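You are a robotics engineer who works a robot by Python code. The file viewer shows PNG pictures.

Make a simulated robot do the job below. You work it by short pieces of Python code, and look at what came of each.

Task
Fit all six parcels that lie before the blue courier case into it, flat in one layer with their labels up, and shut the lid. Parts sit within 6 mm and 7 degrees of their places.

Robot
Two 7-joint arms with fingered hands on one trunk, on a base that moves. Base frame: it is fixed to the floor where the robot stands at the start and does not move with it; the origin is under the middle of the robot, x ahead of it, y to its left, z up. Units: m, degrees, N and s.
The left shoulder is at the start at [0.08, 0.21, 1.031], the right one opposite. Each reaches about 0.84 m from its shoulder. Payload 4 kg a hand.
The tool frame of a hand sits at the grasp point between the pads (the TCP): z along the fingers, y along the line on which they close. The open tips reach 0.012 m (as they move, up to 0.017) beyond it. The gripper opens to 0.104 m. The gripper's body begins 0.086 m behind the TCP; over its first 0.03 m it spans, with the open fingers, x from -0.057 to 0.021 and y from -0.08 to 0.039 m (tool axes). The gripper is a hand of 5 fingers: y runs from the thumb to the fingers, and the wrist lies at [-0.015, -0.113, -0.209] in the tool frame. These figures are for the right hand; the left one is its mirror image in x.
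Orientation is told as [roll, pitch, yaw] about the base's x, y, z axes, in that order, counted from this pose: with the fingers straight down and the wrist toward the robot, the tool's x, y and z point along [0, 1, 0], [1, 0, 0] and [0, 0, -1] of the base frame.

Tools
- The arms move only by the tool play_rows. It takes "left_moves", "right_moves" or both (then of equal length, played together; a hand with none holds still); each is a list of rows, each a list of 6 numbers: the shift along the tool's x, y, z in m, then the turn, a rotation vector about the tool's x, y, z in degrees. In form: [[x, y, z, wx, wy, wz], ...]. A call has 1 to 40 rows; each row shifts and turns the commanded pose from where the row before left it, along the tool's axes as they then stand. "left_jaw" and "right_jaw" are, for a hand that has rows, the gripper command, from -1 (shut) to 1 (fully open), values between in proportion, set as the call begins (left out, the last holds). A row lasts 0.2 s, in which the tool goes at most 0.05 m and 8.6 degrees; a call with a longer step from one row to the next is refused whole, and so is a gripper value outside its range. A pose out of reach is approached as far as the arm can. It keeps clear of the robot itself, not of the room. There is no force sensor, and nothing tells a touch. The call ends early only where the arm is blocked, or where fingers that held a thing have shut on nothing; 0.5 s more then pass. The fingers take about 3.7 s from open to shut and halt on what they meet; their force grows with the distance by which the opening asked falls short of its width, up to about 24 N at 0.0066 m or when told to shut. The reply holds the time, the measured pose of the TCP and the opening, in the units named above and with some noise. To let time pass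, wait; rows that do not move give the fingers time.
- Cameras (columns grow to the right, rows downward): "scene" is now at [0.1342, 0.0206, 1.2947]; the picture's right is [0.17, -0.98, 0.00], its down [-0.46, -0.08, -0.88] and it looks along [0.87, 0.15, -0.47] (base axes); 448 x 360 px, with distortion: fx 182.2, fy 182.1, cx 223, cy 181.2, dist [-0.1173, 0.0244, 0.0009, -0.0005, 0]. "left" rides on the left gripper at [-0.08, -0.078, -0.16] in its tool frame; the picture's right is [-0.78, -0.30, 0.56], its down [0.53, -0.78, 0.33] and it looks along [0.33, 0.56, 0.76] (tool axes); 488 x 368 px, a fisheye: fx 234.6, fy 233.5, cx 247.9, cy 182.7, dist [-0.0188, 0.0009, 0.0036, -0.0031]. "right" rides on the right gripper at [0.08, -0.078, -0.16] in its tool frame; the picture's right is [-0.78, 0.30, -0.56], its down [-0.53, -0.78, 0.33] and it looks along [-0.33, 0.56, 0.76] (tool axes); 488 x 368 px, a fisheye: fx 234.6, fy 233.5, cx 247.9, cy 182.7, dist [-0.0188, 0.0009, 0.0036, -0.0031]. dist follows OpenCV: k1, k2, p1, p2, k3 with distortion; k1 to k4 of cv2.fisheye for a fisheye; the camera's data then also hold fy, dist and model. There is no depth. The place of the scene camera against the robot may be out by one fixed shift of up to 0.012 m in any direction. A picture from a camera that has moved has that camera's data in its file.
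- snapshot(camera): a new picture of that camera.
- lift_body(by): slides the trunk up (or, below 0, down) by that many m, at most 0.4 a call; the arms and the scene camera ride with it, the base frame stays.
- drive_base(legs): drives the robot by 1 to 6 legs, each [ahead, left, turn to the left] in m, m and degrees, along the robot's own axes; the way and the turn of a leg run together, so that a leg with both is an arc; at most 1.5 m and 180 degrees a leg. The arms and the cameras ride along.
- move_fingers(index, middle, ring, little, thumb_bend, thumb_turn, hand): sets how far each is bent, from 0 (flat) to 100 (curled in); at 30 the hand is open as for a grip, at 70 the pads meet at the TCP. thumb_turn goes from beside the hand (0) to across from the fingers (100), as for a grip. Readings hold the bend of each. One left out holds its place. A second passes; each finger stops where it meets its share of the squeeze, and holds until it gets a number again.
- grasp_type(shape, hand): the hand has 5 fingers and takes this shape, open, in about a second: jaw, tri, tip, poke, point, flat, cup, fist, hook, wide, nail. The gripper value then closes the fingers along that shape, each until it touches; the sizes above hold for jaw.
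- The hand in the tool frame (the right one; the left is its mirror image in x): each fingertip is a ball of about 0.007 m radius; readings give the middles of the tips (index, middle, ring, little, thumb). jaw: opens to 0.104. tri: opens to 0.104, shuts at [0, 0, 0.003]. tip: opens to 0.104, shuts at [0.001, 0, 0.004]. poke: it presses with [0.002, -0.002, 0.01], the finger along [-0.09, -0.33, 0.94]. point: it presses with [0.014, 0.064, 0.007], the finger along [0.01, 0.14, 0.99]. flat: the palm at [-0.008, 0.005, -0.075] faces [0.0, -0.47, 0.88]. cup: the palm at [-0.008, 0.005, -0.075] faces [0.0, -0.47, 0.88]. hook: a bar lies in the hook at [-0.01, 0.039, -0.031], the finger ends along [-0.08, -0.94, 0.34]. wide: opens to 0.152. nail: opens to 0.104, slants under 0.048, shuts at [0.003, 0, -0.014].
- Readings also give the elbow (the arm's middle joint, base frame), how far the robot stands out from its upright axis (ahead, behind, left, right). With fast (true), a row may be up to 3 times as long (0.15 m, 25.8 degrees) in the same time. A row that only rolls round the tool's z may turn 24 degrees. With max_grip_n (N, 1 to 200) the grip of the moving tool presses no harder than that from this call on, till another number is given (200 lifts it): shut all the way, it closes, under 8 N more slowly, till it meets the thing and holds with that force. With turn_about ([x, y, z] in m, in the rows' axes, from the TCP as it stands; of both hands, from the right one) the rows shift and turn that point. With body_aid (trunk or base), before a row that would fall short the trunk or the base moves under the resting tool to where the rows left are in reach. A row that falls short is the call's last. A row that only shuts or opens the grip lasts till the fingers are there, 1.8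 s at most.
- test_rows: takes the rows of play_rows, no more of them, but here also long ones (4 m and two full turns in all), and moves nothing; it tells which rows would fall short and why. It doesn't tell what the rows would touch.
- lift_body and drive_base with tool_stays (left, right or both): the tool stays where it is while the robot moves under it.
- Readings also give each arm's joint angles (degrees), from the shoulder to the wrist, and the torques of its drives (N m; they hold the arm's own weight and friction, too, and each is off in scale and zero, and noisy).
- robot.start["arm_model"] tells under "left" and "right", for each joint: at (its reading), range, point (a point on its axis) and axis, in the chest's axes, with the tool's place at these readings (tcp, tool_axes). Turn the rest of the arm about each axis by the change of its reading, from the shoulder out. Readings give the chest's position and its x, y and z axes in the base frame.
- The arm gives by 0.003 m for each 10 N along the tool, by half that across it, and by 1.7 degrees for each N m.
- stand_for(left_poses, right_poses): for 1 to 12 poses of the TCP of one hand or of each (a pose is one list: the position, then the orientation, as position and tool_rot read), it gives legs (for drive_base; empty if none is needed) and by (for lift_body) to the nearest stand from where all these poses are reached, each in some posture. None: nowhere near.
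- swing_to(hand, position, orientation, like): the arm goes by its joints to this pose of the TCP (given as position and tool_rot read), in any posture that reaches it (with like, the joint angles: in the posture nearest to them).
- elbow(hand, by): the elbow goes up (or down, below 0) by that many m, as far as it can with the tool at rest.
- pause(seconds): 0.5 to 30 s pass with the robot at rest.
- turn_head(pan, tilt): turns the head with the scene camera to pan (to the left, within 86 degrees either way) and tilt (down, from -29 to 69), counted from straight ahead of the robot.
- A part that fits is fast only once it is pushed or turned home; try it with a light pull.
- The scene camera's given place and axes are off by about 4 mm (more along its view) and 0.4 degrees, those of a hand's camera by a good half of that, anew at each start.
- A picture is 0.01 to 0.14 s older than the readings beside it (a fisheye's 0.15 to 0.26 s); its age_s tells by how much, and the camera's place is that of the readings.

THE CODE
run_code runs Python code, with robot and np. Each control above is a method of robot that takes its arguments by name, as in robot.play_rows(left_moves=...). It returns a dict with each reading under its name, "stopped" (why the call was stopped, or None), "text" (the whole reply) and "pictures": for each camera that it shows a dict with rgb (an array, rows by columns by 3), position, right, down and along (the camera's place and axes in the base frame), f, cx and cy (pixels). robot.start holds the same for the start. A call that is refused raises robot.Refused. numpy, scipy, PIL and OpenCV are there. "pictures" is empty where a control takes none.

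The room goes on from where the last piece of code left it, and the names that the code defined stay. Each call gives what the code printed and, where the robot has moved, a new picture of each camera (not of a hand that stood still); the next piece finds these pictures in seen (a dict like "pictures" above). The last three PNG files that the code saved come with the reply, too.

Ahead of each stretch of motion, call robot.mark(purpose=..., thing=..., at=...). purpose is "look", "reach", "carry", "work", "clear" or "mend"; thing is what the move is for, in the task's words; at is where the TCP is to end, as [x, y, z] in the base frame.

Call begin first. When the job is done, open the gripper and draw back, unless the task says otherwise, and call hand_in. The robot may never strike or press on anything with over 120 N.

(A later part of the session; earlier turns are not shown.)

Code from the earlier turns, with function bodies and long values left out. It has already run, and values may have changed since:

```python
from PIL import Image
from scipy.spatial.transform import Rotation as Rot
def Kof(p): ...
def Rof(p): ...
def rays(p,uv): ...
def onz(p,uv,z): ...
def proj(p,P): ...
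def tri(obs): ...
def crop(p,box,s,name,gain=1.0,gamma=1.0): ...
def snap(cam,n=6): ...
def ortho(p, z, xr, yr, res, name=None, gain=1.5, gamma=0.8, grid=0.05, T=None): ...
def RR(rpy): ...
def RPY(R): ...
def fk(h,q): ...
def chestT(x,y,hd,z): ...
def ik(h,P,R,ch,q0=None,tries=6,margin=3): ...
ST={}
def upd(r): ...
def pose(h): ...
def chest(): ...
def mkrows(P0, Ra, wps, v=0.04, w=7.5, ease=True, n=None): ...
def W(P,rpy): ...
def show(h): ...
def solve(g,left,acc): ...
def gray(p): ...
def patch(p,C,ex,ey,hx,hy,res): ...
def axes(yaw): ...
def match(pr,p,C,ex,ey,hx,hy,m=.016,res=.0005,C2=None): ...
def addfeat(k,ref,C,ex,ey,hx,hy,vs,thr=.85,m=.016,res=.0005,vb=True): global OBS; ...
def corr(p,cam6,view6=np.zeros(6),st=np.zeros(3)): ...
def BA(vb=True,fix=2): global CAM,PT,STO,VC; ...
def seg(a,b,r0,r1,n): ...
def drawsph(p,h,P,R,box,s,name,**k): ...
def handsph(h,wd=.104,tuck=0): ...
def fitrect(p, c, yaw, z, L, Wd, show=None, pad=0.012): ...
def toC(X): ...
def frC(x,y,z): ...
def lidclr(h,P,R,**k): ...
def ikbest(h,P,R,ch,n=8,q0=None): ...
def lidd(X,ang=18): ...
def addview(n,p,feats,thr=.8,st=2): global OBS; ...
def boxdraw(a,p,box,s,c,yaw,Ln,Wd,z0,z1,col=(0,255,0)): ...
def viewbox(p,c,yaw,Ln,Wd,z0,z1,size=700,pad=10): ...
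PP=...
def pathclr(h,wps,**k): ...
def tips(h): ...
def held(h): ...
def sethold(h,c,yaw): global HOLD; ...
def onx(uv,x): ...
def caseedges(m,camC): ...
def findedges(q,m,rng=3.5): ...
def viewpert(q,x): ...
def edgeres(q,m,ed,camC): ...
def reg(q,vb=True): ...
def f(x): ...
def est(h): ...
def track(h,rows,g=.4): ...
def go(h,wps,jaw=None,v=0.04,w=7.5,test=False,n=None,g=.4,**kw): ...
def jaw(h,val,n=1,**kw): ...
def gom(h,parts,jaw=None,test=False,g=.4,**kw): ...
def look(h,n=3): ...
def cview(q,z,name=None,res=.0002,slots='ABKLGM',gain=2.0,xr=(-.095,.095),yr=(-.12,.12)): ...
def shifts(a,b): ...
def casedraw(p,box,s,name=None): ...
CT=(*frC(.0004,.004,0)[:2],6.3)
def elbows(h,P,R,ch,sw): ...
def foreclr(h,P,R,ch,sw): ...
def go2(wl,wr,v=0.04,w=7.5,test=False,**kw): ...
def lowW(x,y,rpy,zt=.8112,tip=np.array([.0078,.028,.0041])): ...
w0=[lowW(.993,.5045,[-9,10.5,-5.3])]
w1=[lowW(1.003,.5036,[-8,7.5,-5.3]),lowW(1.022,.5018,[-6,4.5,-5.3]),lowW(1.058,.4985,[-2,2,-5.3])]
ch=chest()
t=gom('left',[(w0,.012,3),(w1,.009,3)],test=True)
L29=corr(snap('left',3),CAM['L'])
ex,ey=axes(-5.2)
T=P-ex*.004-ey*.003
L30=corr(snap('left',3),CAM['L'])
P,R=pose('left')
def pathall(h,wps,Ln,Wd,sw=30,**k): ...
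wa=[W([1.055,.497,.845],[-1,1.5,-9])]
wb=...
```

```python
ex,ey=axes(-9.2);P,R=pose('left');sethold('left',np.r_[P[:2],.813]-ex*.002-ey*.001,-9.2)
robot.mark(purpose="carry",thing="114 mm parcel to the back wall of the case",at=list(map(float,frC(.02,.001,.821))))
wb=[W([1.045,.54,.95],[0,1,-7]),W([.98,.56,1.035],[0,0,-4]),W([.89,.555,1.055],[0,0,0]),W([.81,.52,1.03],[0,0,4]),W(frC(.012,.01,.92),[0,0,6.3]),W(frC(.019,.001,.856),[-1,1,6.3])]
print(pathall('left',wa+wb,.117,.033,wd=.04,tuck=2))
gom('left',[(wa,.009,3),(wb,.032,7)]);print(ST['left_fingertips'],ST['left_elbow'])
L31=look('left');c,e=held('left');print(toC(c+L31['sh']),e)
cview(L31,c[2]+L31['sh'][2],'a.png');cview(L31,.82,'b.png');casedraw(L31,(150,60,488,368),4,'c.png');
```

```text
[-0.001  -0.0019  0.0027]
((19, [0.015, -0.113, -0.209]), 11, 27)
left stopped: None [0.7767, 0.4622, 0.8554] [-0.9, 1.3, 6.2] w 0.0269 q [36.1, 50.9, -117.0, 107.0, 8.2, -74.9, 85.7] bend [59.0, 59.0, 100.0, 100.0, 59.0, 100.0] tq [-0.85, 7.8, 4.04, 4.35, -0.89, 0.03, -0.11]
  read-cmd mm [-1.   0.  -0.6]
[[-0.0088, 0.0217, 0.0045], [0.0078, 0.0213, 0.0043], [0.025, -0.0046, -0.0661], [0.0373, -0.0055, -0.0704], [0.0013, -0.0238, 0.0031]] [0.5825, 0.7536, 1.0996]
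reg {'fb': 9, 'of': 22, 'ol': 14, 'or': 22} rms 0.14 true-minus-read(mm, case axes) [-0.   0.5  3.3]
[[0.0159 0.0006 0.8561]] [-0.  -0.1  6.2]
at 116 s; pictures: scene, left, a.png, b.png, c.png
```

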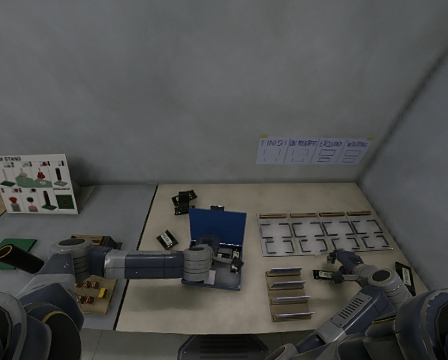

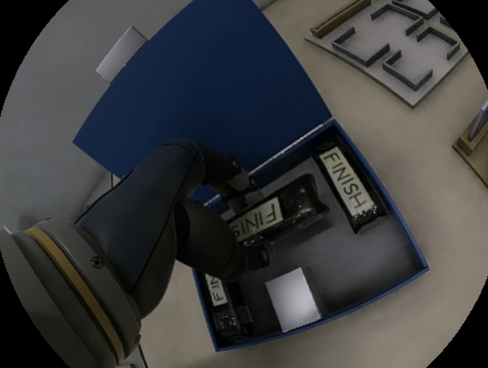

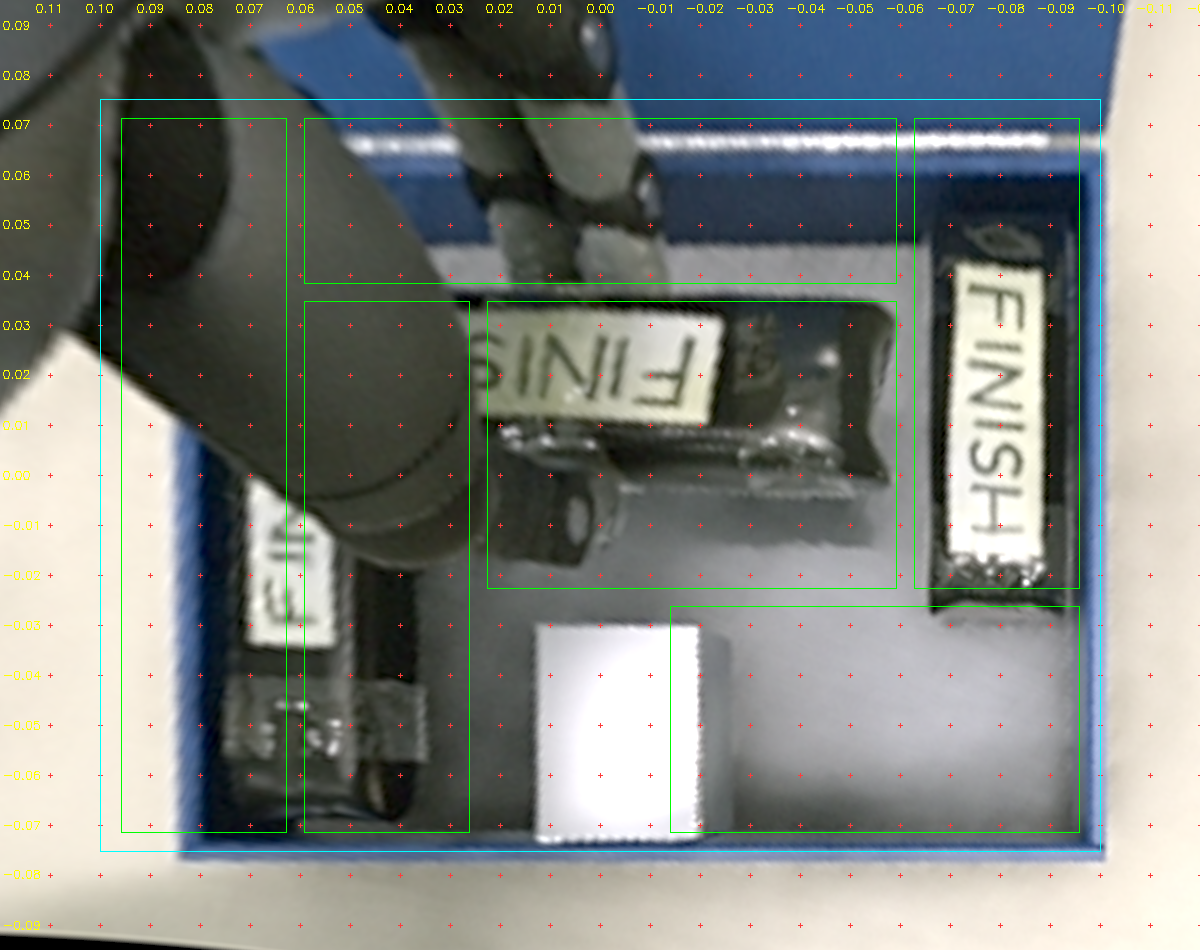

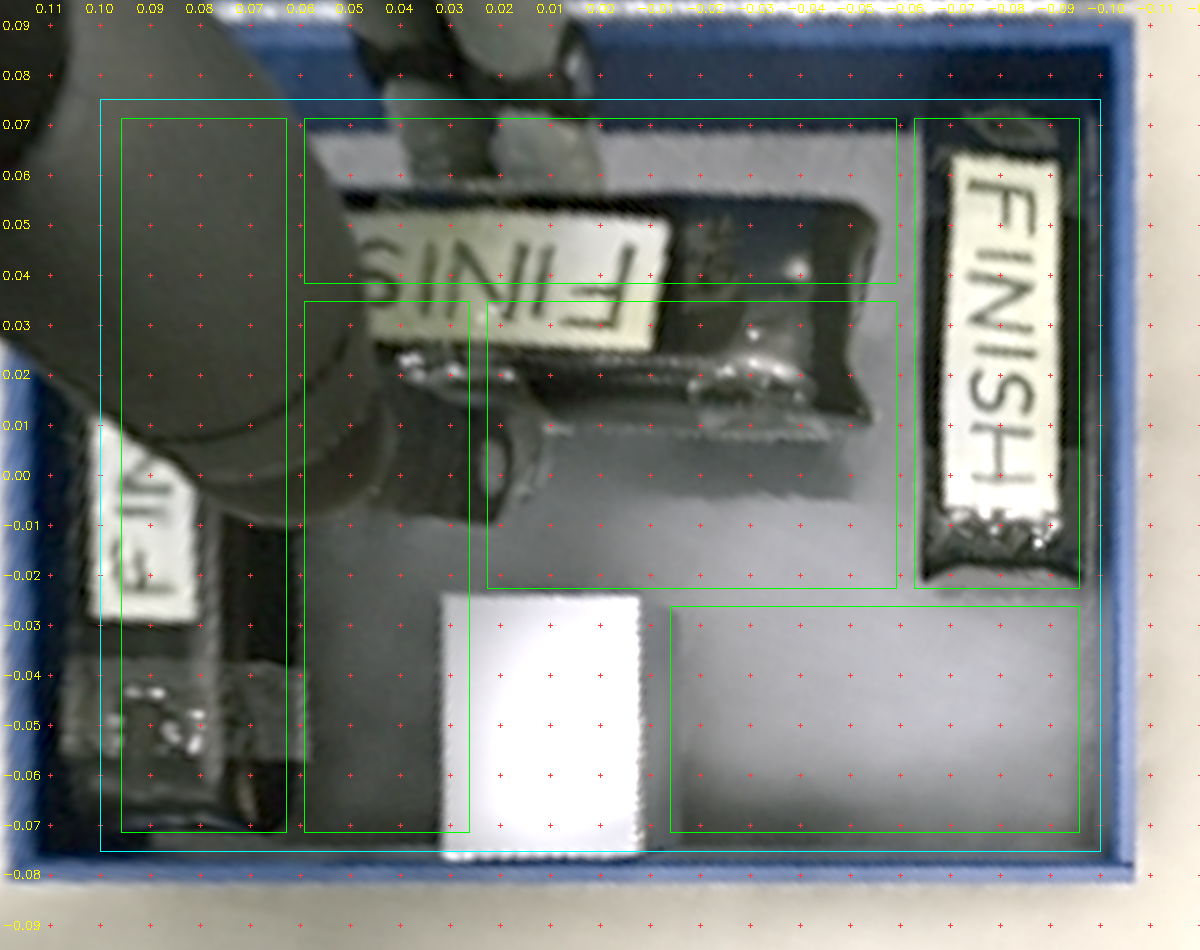

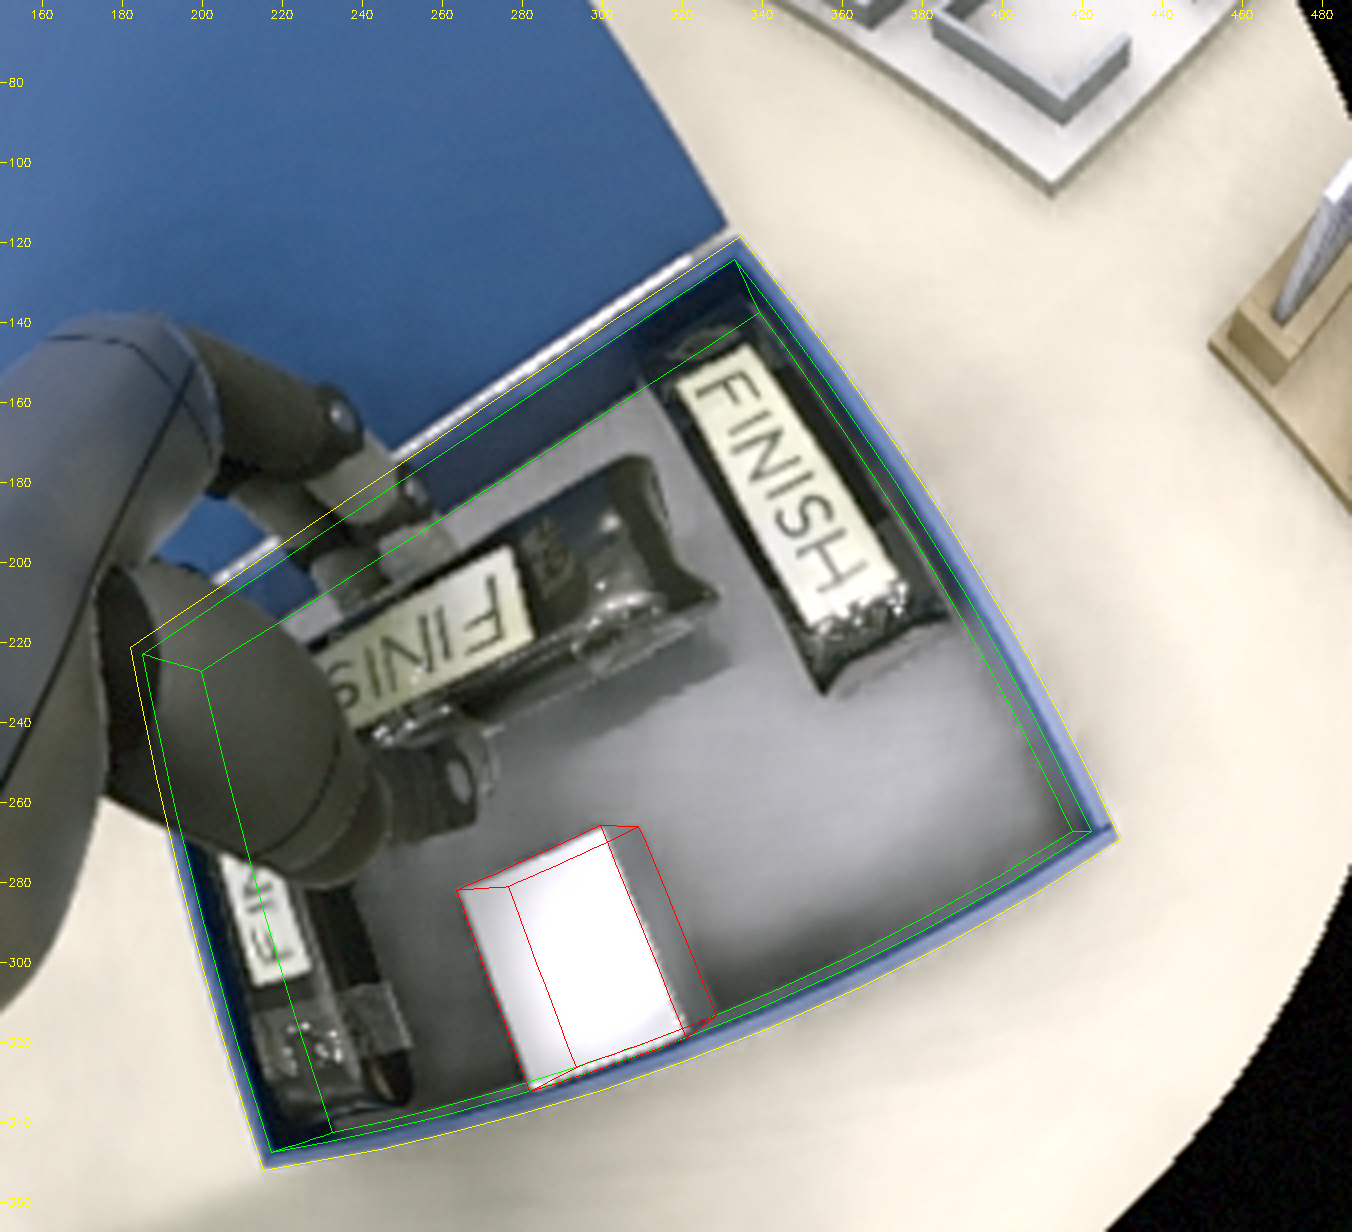

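```python
go('left',[W(frC(.02,.0003,.8212),[-1,1,7.9])],v=.009);print(toC(tips('left'))[[0,1,4]])
jaw('left',-.27,2)
L32=look('left');cview(L32,.82,'a.png');print(toC(tips('left')+L32['sh'])[[0,1,4]],toC(est('left')[0]))
```

```text
left stopped: None [0.7774, 0.4615, 0.822] [-1.2, 1.0, 8.1] w 0.0269 q [35.9, 47.9, -119.8, 101.5, 4.2, -71.4, 89.1] bend [59.0, 59.0, 100.0, 100.0, 58.0, 100.0] tq [-0.69, 7.72, 3.62, 4.31, -0.64, -0.01, -0.1]
  read-cmd mm [-1.4 -0.1  0.8]
[[ 0.0405 -0.0079  0.8173]
 [ 0.0392  0.0094  0.8186]
 [-0.0058 -0.0001  0.8196]]
left stopped: None [0.7774, 0.4616, 0.822] [-1.2, 1.0, 8.1] w 0.0357 q [35.9, 47.9, -119.8, 101.5, 4.2, -71.4, 89.0] bend [55.0, 55.0, 96.0, 98.0, 56.0, 100.0] tq [-0.84, 7.7, 4.11, 4.17, -0.75, 0.12, -0.16]
[[-0.0088, 0.0266, 0.0039], [0.0077, 0.0262, 0.0037], [0.0251, -0.0069, -0.0578], [0.0372, -0.009, -0.0635], [0.0003, -0.0262, 0.0034]]
  read-cmd mm [-0.8  0.   0.5]
reg {'fb': 6, 'of': 22, 'ol': 11, 'or': 22} rms 0.17 true-minus-read(mm, case axes) [ 1.4 -0.5  0.6]
[[ 0.0468 -0.0081  0.8185]
 [ 0.0459  0.0084  0.8183]
 [-0.0063 -0.0006  0.8197]] [[0.0194 0.0003 0.8215]]
at 119 s; pictures: scene, left, a.png
```

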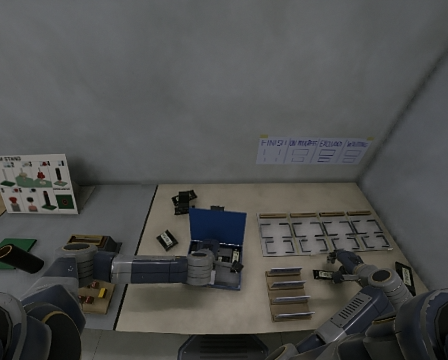

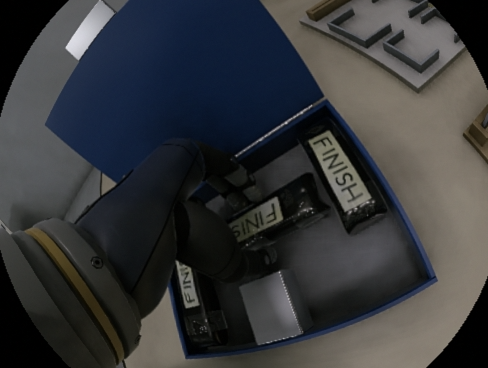

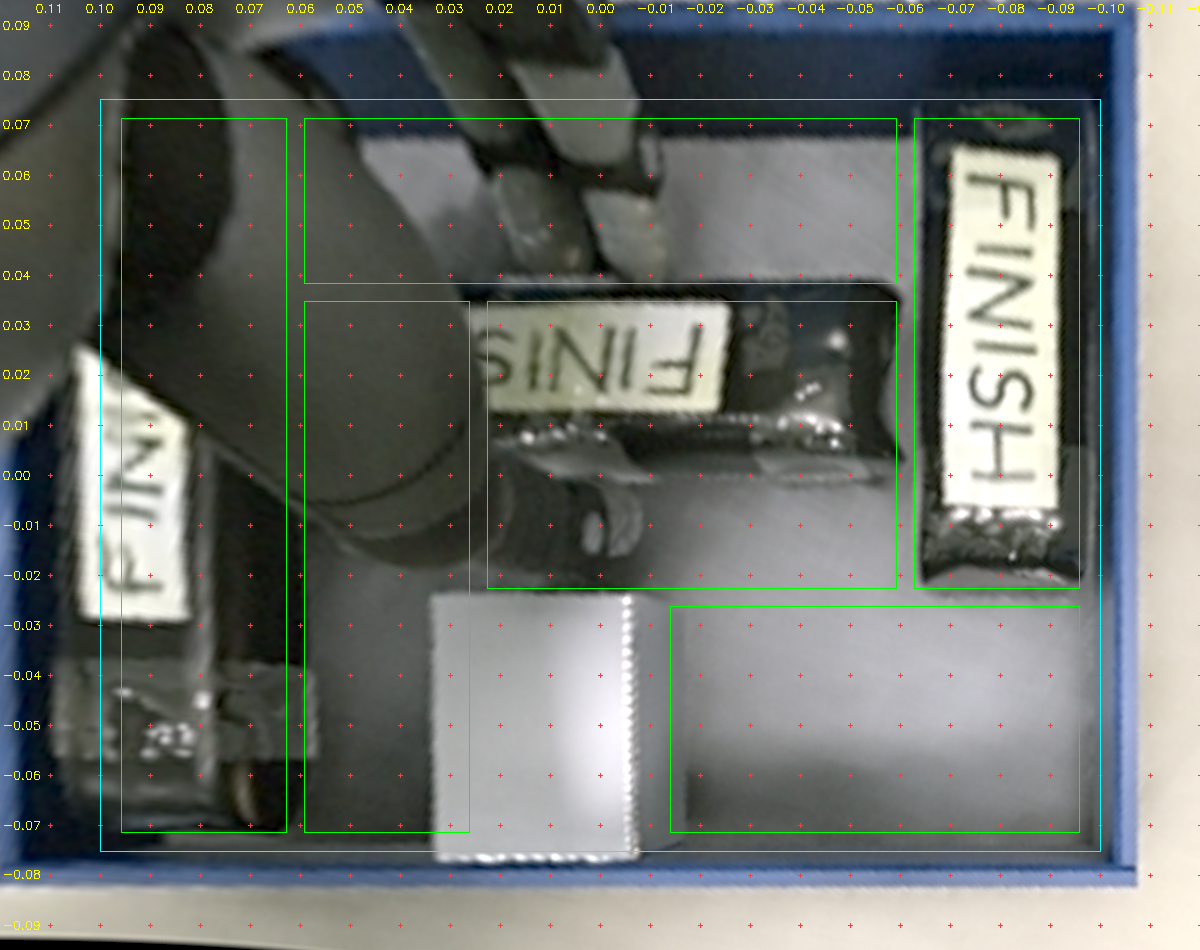

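```python
tt=np.array(ST['left_fingertips'][4])
def TW(x,y,z,pit,tt,yaw=6.3): R=RR([0,pit,yaw]);return (frC(x,y,z)-R@tt,R)
parts=[([TW(-.0055,-.0015,.819,-15,tt),TW(.002,-.002,.819,-35,tt)],.012,6.5),([TW(.016,-.002,.819,-36,tt)],.006,5)]
robot.mark(purpose="work",thing="114 mm parcel, slid to the back wall",at=list(map(float,TW(.0315,-.002,.819,-36,tt)[0])))
t=gom('left',parts,test=True);print(t)
if t.startswith('every'):
    gom('left',parts);L33=look('left');cview(L33,.82,'a.png');print(toC(tips('left')+L33['sh'])[[0,1,4]],ST['left_elbow'])
```

```text
every row is in reach
left fingertips at the last pose, as now bent (base frame): [[0.818, 0.454, 0.849], [0.816, 0.471, 0.849], [0.752, 0.481, 0.88], [0.746, 0.492, 0.884], [0.774, 0.458, 0.819]]
left stopped: None [0.7932, 0.4599, 0.8369] [-0.1, -35.9, 6.2] w 0.0375 q [35.9, 40.3, -140.4, 93.2, -46.5, -83.7, 116.6] bend [55.0, 55.0, 95.0, 96.0, 54.0, 100.0] tq [-1.26, 5.8, 3.51, 3.85, -1.13, -0.5, -0.05]
  read-cmd mm [-1.  -0.8 -0.3]
reg {'fb': 4, 'if': 14, 'ol': 13} rms 0.33 true-minus-read(mm, case axes) [ 5.9 16.4 -7.6]
[[0.0639 0.0046 0.8417]
 [0.0635 0.0211 0.8416]
 [0.0191 0.0135 0.8111]] [0.5663, 0.7285, 1.0614]
at 121 s; pictures: scene, left, a.png
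```

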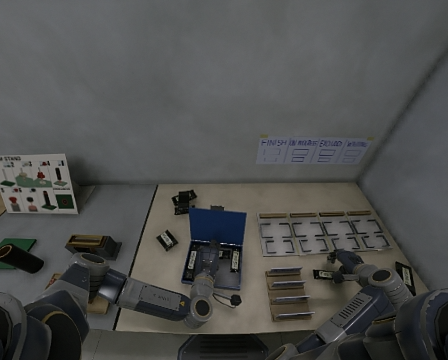

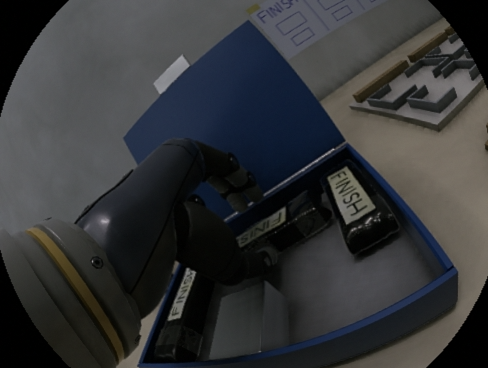

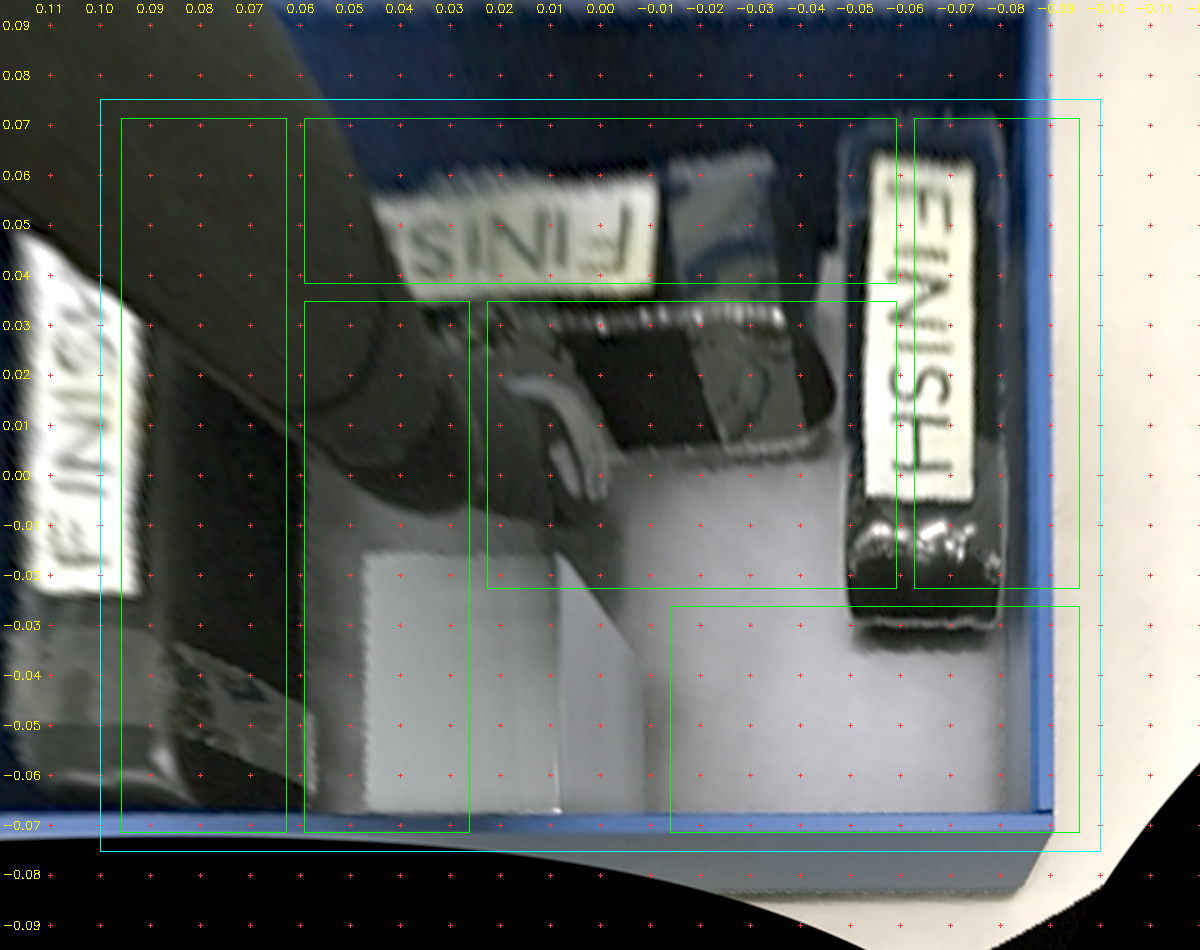

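```python
L33=corr(snap('left',3),CAM['L']);Image.fromarray(np.hstack([cview(L33,z,None,res=.0003) for z in(.8335,.8275)])).save('a.png');print(toC(tips('left'))[[0,1,4]])
cview(L32,.829,'b.png',res=.0003);
```

```text
[[ 0.0579 -0.0118  0.8494]
 [ 0.0576  0.0047  0.8493]
 [ 0.0132 -0.0029  0.8188]]
at 121 s; pictures: a.png, b.png
```

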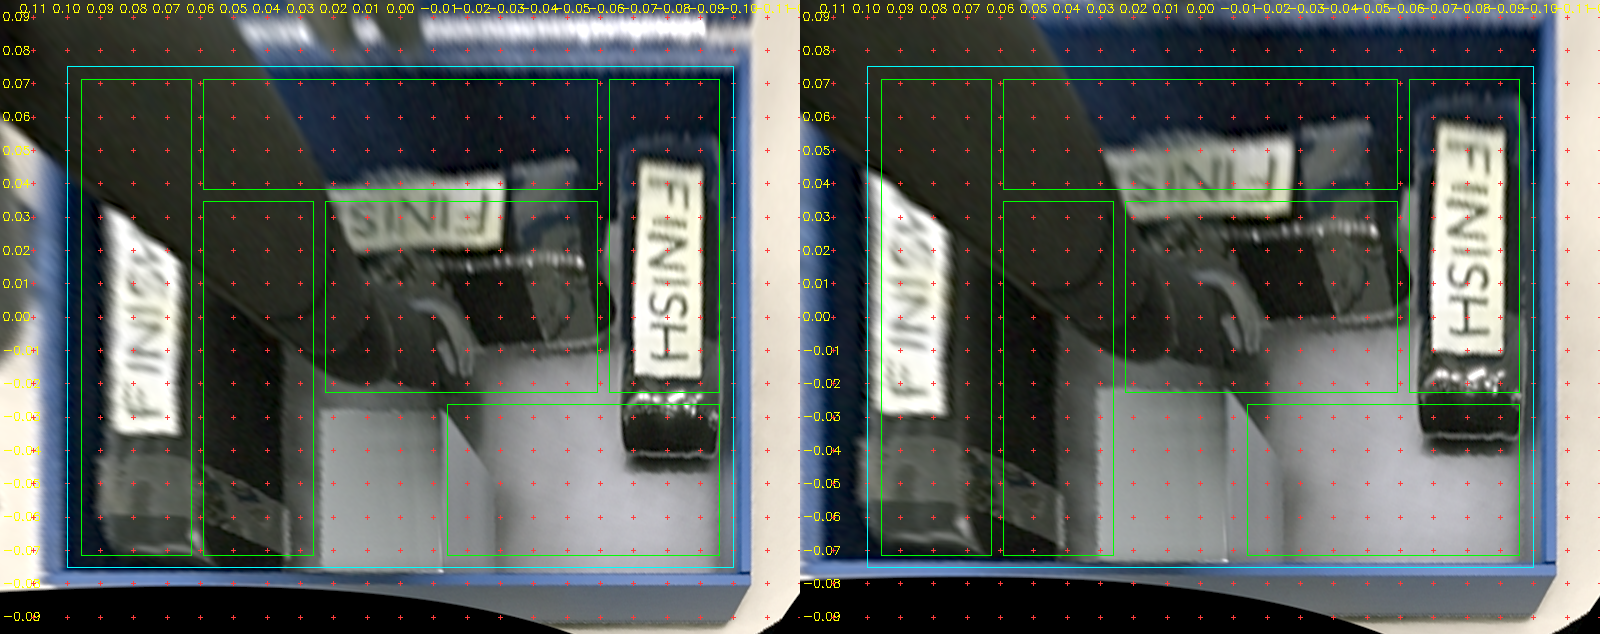

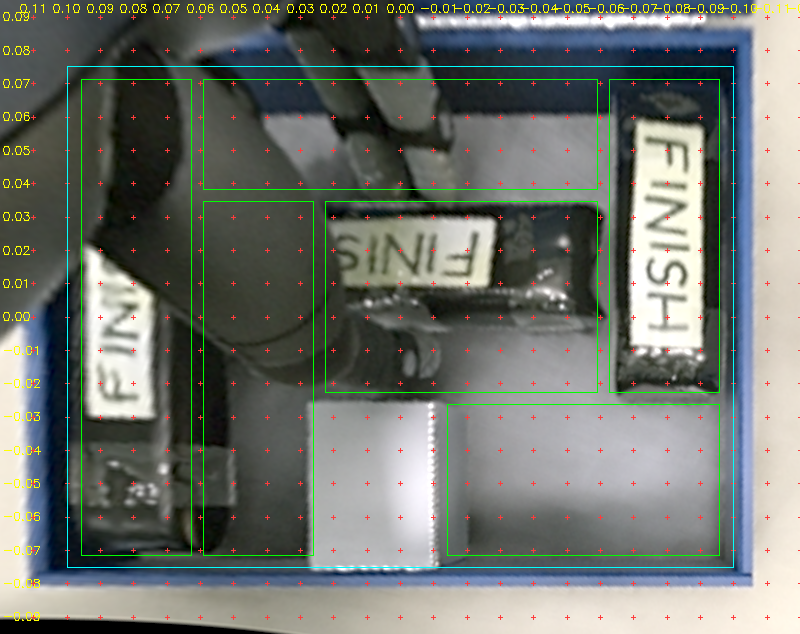

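```python
print(ST['left_fingertips'])
go('left',[TW(.029,.001,.819,-36,np.array([.0003,-.022,.0033]))],jaw=-.46,n=4)
L34=corr(snap('left',3),CAM['L']);Image.fromarray(np.hstack([cview(L34,z,None,res=.0003) for z in(.830,.8275)])).save('a.png');print(toC(tips('left'))[[0,1,4]])
```

```text
[[-0.0088, 0.0266, 0.0039], [0.0077, 0.0262, 0.0037], [0.025, -0.0076, -0.0558], [0.0369, -0.0094, -0.0619], [0.0, -0.0276, 0.0024]]
left stopped: None [0.8032, 0.463, 0.8359] [-0.1, -35.9, 6.4] w 0.0256 q [35.8, 40.9, -139.3, 92.1, -46.1, -82.0, 116.9] bend [59.0, 59.0, 95.0, 96.0, 60.0, 100.0] tq [-1.12, 6.32, 2.98, 4.12, -1.07, -0.49, -0.09]
  read-cmd mm [-0.3 -1.7  1.3]
[[ 0.0634 -0.0091  0.8451]
 [ 0.0638  0.0078  0.8455]
 [ 0.0285 -0.0005  0.8205]]
at 123 s; pictures: scene, left, a.png
```

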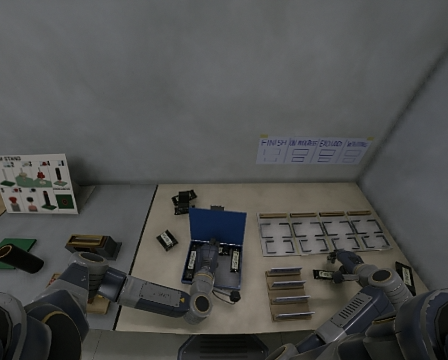

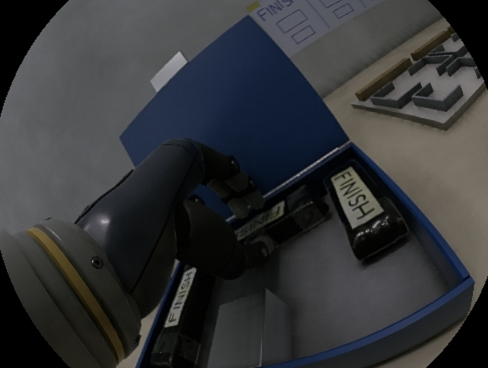

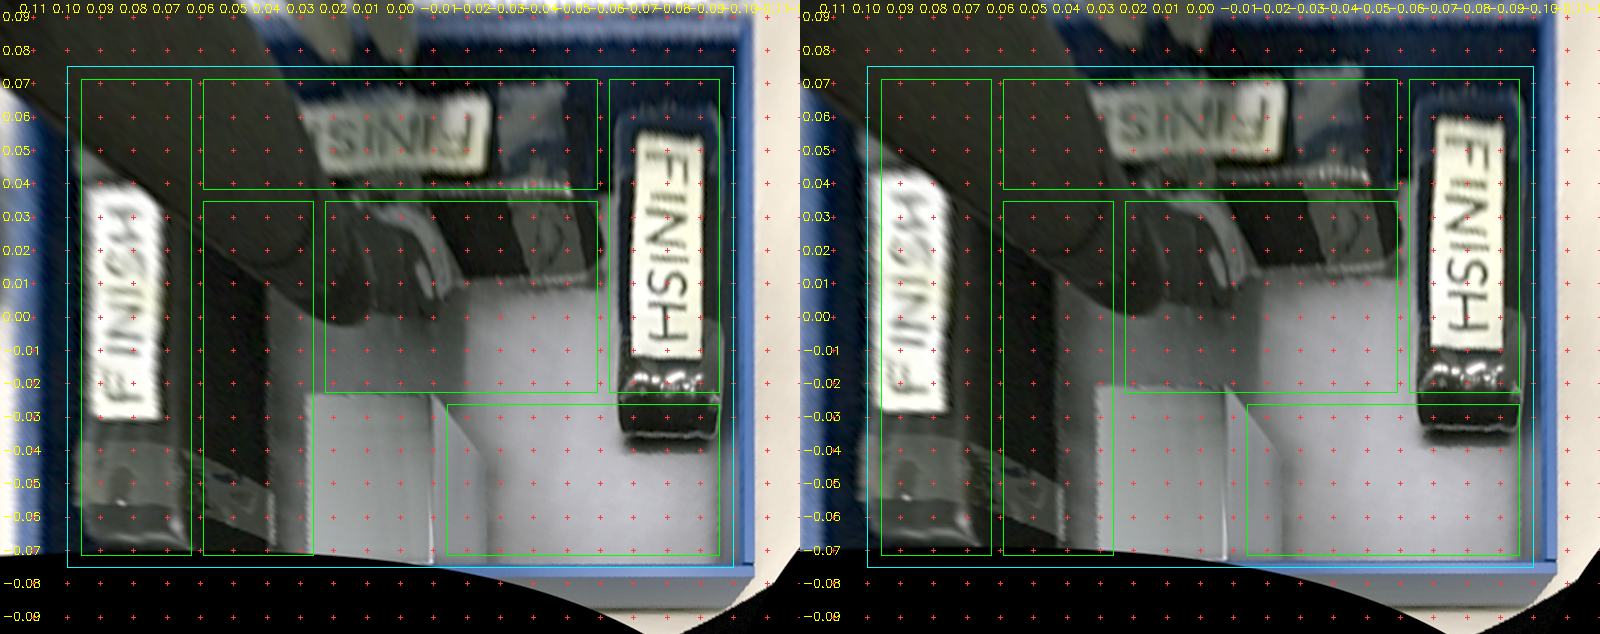

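```python
PP['M']=([.9235,.557],17.6,.081,.044);ex,ey=axes(17.6);cM=np.array([.9235,.557,0]);ch=chest()
for off in(.008,.012):
  for z in(.818,.85):
    print(off,z,[(ro,lidclr('left',cM+ey*off+[0,0,z],RR([ro,0,17.6]),wd=.058,tuck=2),foreclr('left',cM+ey*off+[0,0,z],RR([ro,0,17.6]),ch,30)) for ro in(-20,-25,-30,-35)])
```

```text
0.008 0.818 [(-20, (-5, [0.004, -0.042, -0.12]), 87), (-25, (4, [0.004, -0.042, -0.12]), 94), (-30, (12, [0.004, -0.042, -0.12]), 102), (-35, (19, [-0.003, -0.032, -0.075]), 110)]
0.008 0.85 [(-20, (-6, [0.004, -0.042, -0.12]), 95), (-25, (3, [0.004, -0.042, -0.12]), 102), (-30, (7, [-0.003, -0.03, -0.09]), 110), (-35, (10, [-0.003, -0.032, -0.075]), 117)]
0.012 0.818 [(-20, (-2, [0.004, -0.042, -0.12]), 89), (-25, (7, [0.004, -0.042, -0.12]), 97), (-30, (16, [0.004, -0.042, -0.12]), 105), (-35, (20, [-0.003, -0.032, -0.075]), 113)]
0.012 0.85 [(-20, (-3, [0.004, -0.042, -0.12]), 98), (-25, (5, [-0.003, -0.03, -0.09]), 105), (-30, (9, [-0.003, -0.032, -0.075]), 113), (-35, (12, [-0.003, -0.032, -0.075]), 120)]
at 123 s; pictures: none, as the robot has not moved
```

```python
P,R=est('left');exc,eyc=axes(CT[2])
wl=[(P-exc*.012+[0,0,.03],RR([0,-33,6.3])),W([.785,.53,.905],[-8,-20,8]),W([.81,.63,.905],[-20,-7,12]),W([.875,.635,.88],[-27,0,16]),W(cM+ey*.035+[0,0,.85],[-28,0,17.6])]
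wr=[W([.8035,.0265,.835],[0,0,4.2]),W([.803,.026,.8148],[0,0,4.2])]
print(pathall('left',wl,.01,.01,wd=.06,tuck=2));print(pathclr('left',wl[:1],wd=.035,tuck=2),[lidclr('left',P,R,wd=.06,tuck=2) for P,R in wl]);t=go2(wl,wr,test=True);print(t)
if t.startswith('every'):
    robot.mark(purpose="reach",thing="105 mm parcel (right hand), parcel at the lid's corner (left hand)",at=[.803,.026,.8148])
    go2(wl,wr,v=.035);print(tips('right')[[0,1,4]])
    R35=corr(snap('right',2),CAM['R']);P,R=pose('right');L35=corr(snap('left',3),CAM['L'])
    Image.fromarray(np.vstack([ortho(R35,.813,(-.045,.045),(-.1,.1),.0002,None,2,.6,.01,(P[0],P[1],ST['right_tool_rot'][2])),ortho(L35,.815,(-.05,.06),(-.1,.1),.0002,None,2,.6,.01,(*PP['M'][0],PP['M'][1]))])).save('a.png')
    cview(reg(corr(snap('scene',3),CAM['S'])),.829,'b.png',res=.0003)
```

```text
((4, [-0.006, 0.037, 0.004]), 125, 25)
(12, [-0.006, 0.024, 0.004]) [(20, [-0.006, 0.037, 0.004]), (26, [0.011, 0.037, 0.004]), (49, [-0.006, 0.037, 0.004]), (43, [-0.0, -0.037, 0.003]), (18, [-0.002, -0.035, -0.045])]
every row is in reach
left fingertips at the last pose, as now bent (base frame): [[0.936, 0.589, 0.85], [0.931, 0.603, 0.842], [0.891, 0.635, 0.888], [0.887, 0.646, 0.888], [0.892, 0.583, 0.847]]
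right fingertips at the last pose, as now bent (base frame): [[0.836, 0.037, 0.81], [0.838, 0.021, 0.81], [0.798, 0.001, 0.869], [0.798, -0.011, 0.876], [0.768, 0.024, 0.811]]
left stopped: None [0.9138, 0.591, 0.8495] [-27.8, 0.0, 17.8] w 0.0254 q [41.1, 76.9, -131.3, 81.8, 7.3, -16.6, 129.2] bend [58.0, 59.0, 95.0, 96.0, 60.0, 100.0] tq [-0.75, 13.3, 5.57, 0.64, -0.28, 0.05, -0.19]
  read-cmd mm [ 0.9  0.6 -0.5]
right stopped: None [0.8023, 0.0274, 0.814] [0.1, -0.2, 4.2] w 0.0525 q [79.3, -13.1, -17.3, 104.3, 27.4, -70.4, -58.5] bend [49.0, 49.0, 95.0, 96.0, 51.0, 100.0] tq [0.14, 2.69, -1.67, 5.88, 0.76, 0.53, -0.06]
  read-cmd mm [-0.7  1.4 -0.8]
[[0.8356 0.0382 0.8103]
 [0.8371 0.0214 0.8096]
 [0.7667 0.0251 0.8109]]
reg {'fb': 10, 'fl': 14, 'fr': 1, 'ol': 18, 'or': 3} rms 0.49 true-minus-read(mm, case axes) [-1.1  1.   3.3]
at 125 s; pictures: scene, right, left, a.png, b.png
```

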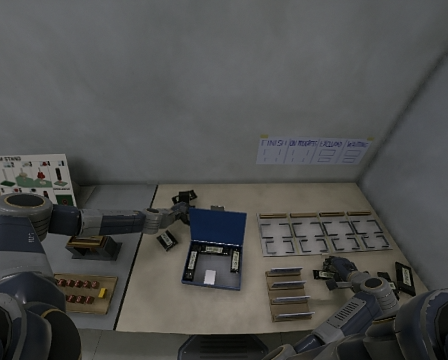

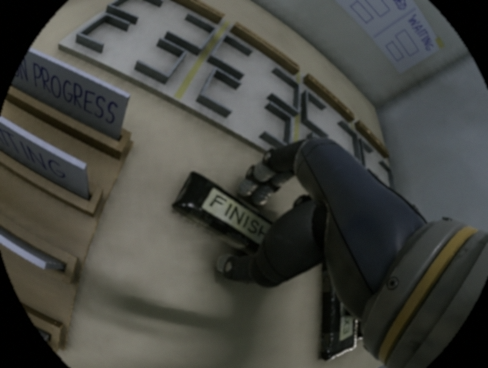

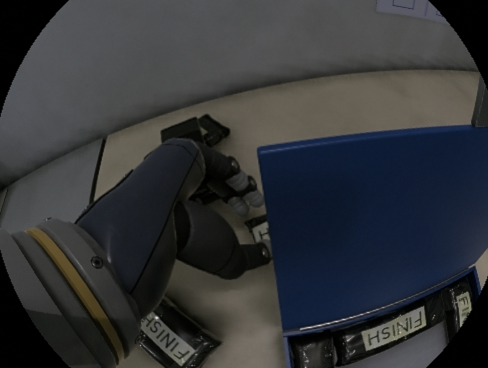

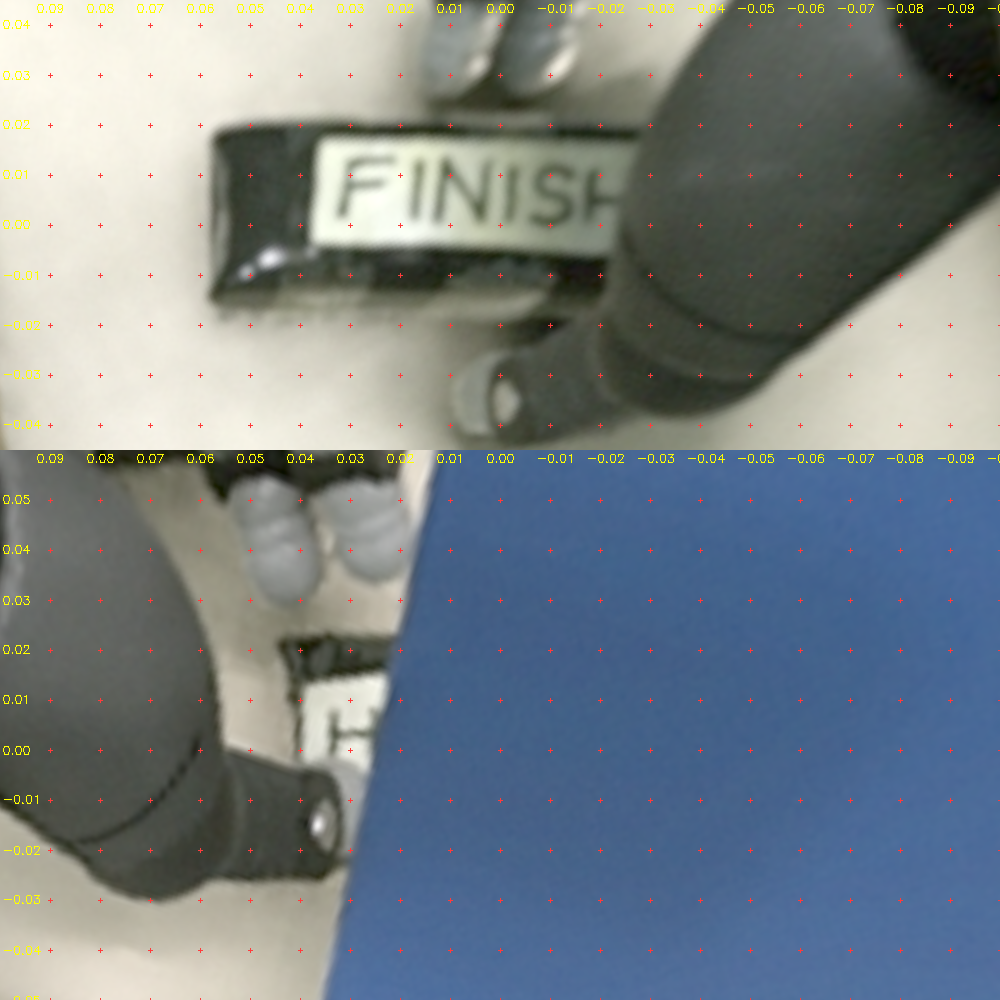

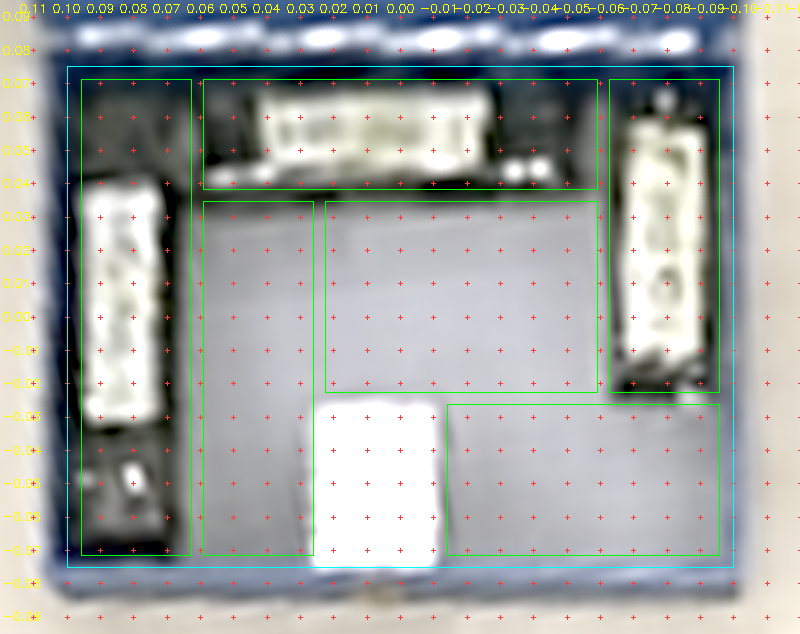

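```python
r=upd(robot.play_rows(left_moves=[[0]*6]*2,right_moves=[[0]*6]*2,left_jaw=.17,right_jaw=-1,max_grip_n=9));show('right');show('left');print(ST['right_fingertips'])
R36=corr(snap('right',2),CAM['R']);P,R=pose('right');ortho(R36,.813,(-.045,.045),(-.1,.1),.0002,'a.png',2,.6,.01,(P[0],P[1],ST['right_tool_rot'][2]))
ex,ey=axes(4.2);sethold('right',np.r_[P[:2],.8125]+ey*.0048-ex*.001,4.2)
wa=[W([.803,.027,.84],[0,0,4.2])]
wb=[W([.81,.08,.905],[0,0,25]),W([.80,.2,.92],[0,-3,58]),W([.775,.35,.915],[0,-10,86]),W(frC(-.013,.02,.89),[0,-18,96.3]),W(frC(-.013,.045,.864),[0,-22,96.3])]
t=gom('right',[(wa,.009,3),(wb,.03,7)],test=True);print(t)
if t.startswith('every') and .024<ST['right_grip_width']<.034:
    robot.mark(purpose="carry",thing="105 mm parcel to its lane beside the lock block",at=list(map(float,frC(-.013,.045,.831))))
    gom('right',[(wa,.009,3),(wb,.03,7)]);print(ST['right_fingertips'],ST['right_elbow'])
    R37=look('right');c,e=held('right');print(toC(c+R37['sh']),e,toC(tips('right')+R37['sh'])[[0,1,4]])
    cview(R37,c[2]+R37['sh'][2],'b.png');casedraw(R37,(60,110,320,368),4.5,'c.png')
```

```text
right stopped: None [0.8043, 0.0272, 0.8133] [0.1, -0.2, 4.2] w 0.0281 q [79.2, -13.1, -17.4, 104.3, 27.3, -70.3, -58.4] bend [58.0, 59.0, 100.0, 100.0, 59.0, 100.0] tq [0.31, 2.93, -1.32, 6.44, 0.85, 0.55, -0.13]
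left stopped: None [0.9141, 0.5912, 0.8498] [-27.8, 0.0, 17.8] w 0.0608 q [41.1, 77.0, -131.3, 81.8, 7.4, -16.5, 129.1] bend [47.0, 46.0, 95.0, 96.0, 47.0, 100.0] tq [-0.64, 12.38, 5.04, 0.35, -0.34, 0.06, -0.16]
[[0.0083, 0.0212, 0.004], [-0.0087, 0.0216, 0.0044], [-0.0255, -0.0075, -0.0617], [-0.0362, -0.0081, -0.0677], [-0.0002, -0.0234, 0.0022]]
[ 0.0048 -0.001   0.0008]
every row is in reach
right fingertips at the last pose, as now bent (base frame): [[0.731, 0.524, 0.868], [0.748, 0.525, 0.868], [0.769, 0.476, 0.918], [0.781, 0.474, 0.923], [0.744, 0.483, 0.852]]
right stopped: None [0.7413, 0.5027, 0.8631] [0.1, -21.9, 96.3] w 0.0281 q [33.4, 5.0, -59.2, 90.3, 57.4, -64.1, -69.0] bend [59.0, 59.0, 100.0, 100.0, 59.0, 100.0] tq [0.19, 3.46, -0.26, 6.33, 1.18, 0.46, -0.07]
  read-cmd mm [ 0.2  0.3 -0.9]
[[0.0075, 0.0206, 0.0038], [-0.0087, 0.0216, 0.0044], [-0.0249, -0.0053, -0.0646], [-0.0374, -0.0067, -0.07], [-0.0002, -0.0234, 0.0022]] [0.5441, 0.1366, 0.9814]
reg {'if': 13, 'ol': 2} rms 0.16 true-minus-read(mm, case axes) [1.  0.8 1.4]
[[-0.0166  0.0454  0.8634]] [  0.  -21.7  96.3] [[-0.0193  0.0666  0.8687]
 [-0.0031  0.0678  0.8684]
 [-0.0116  0.0252  0.8537]]
at 133 s; pictures: scene, right, left, a.png, b.png, c.png
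```

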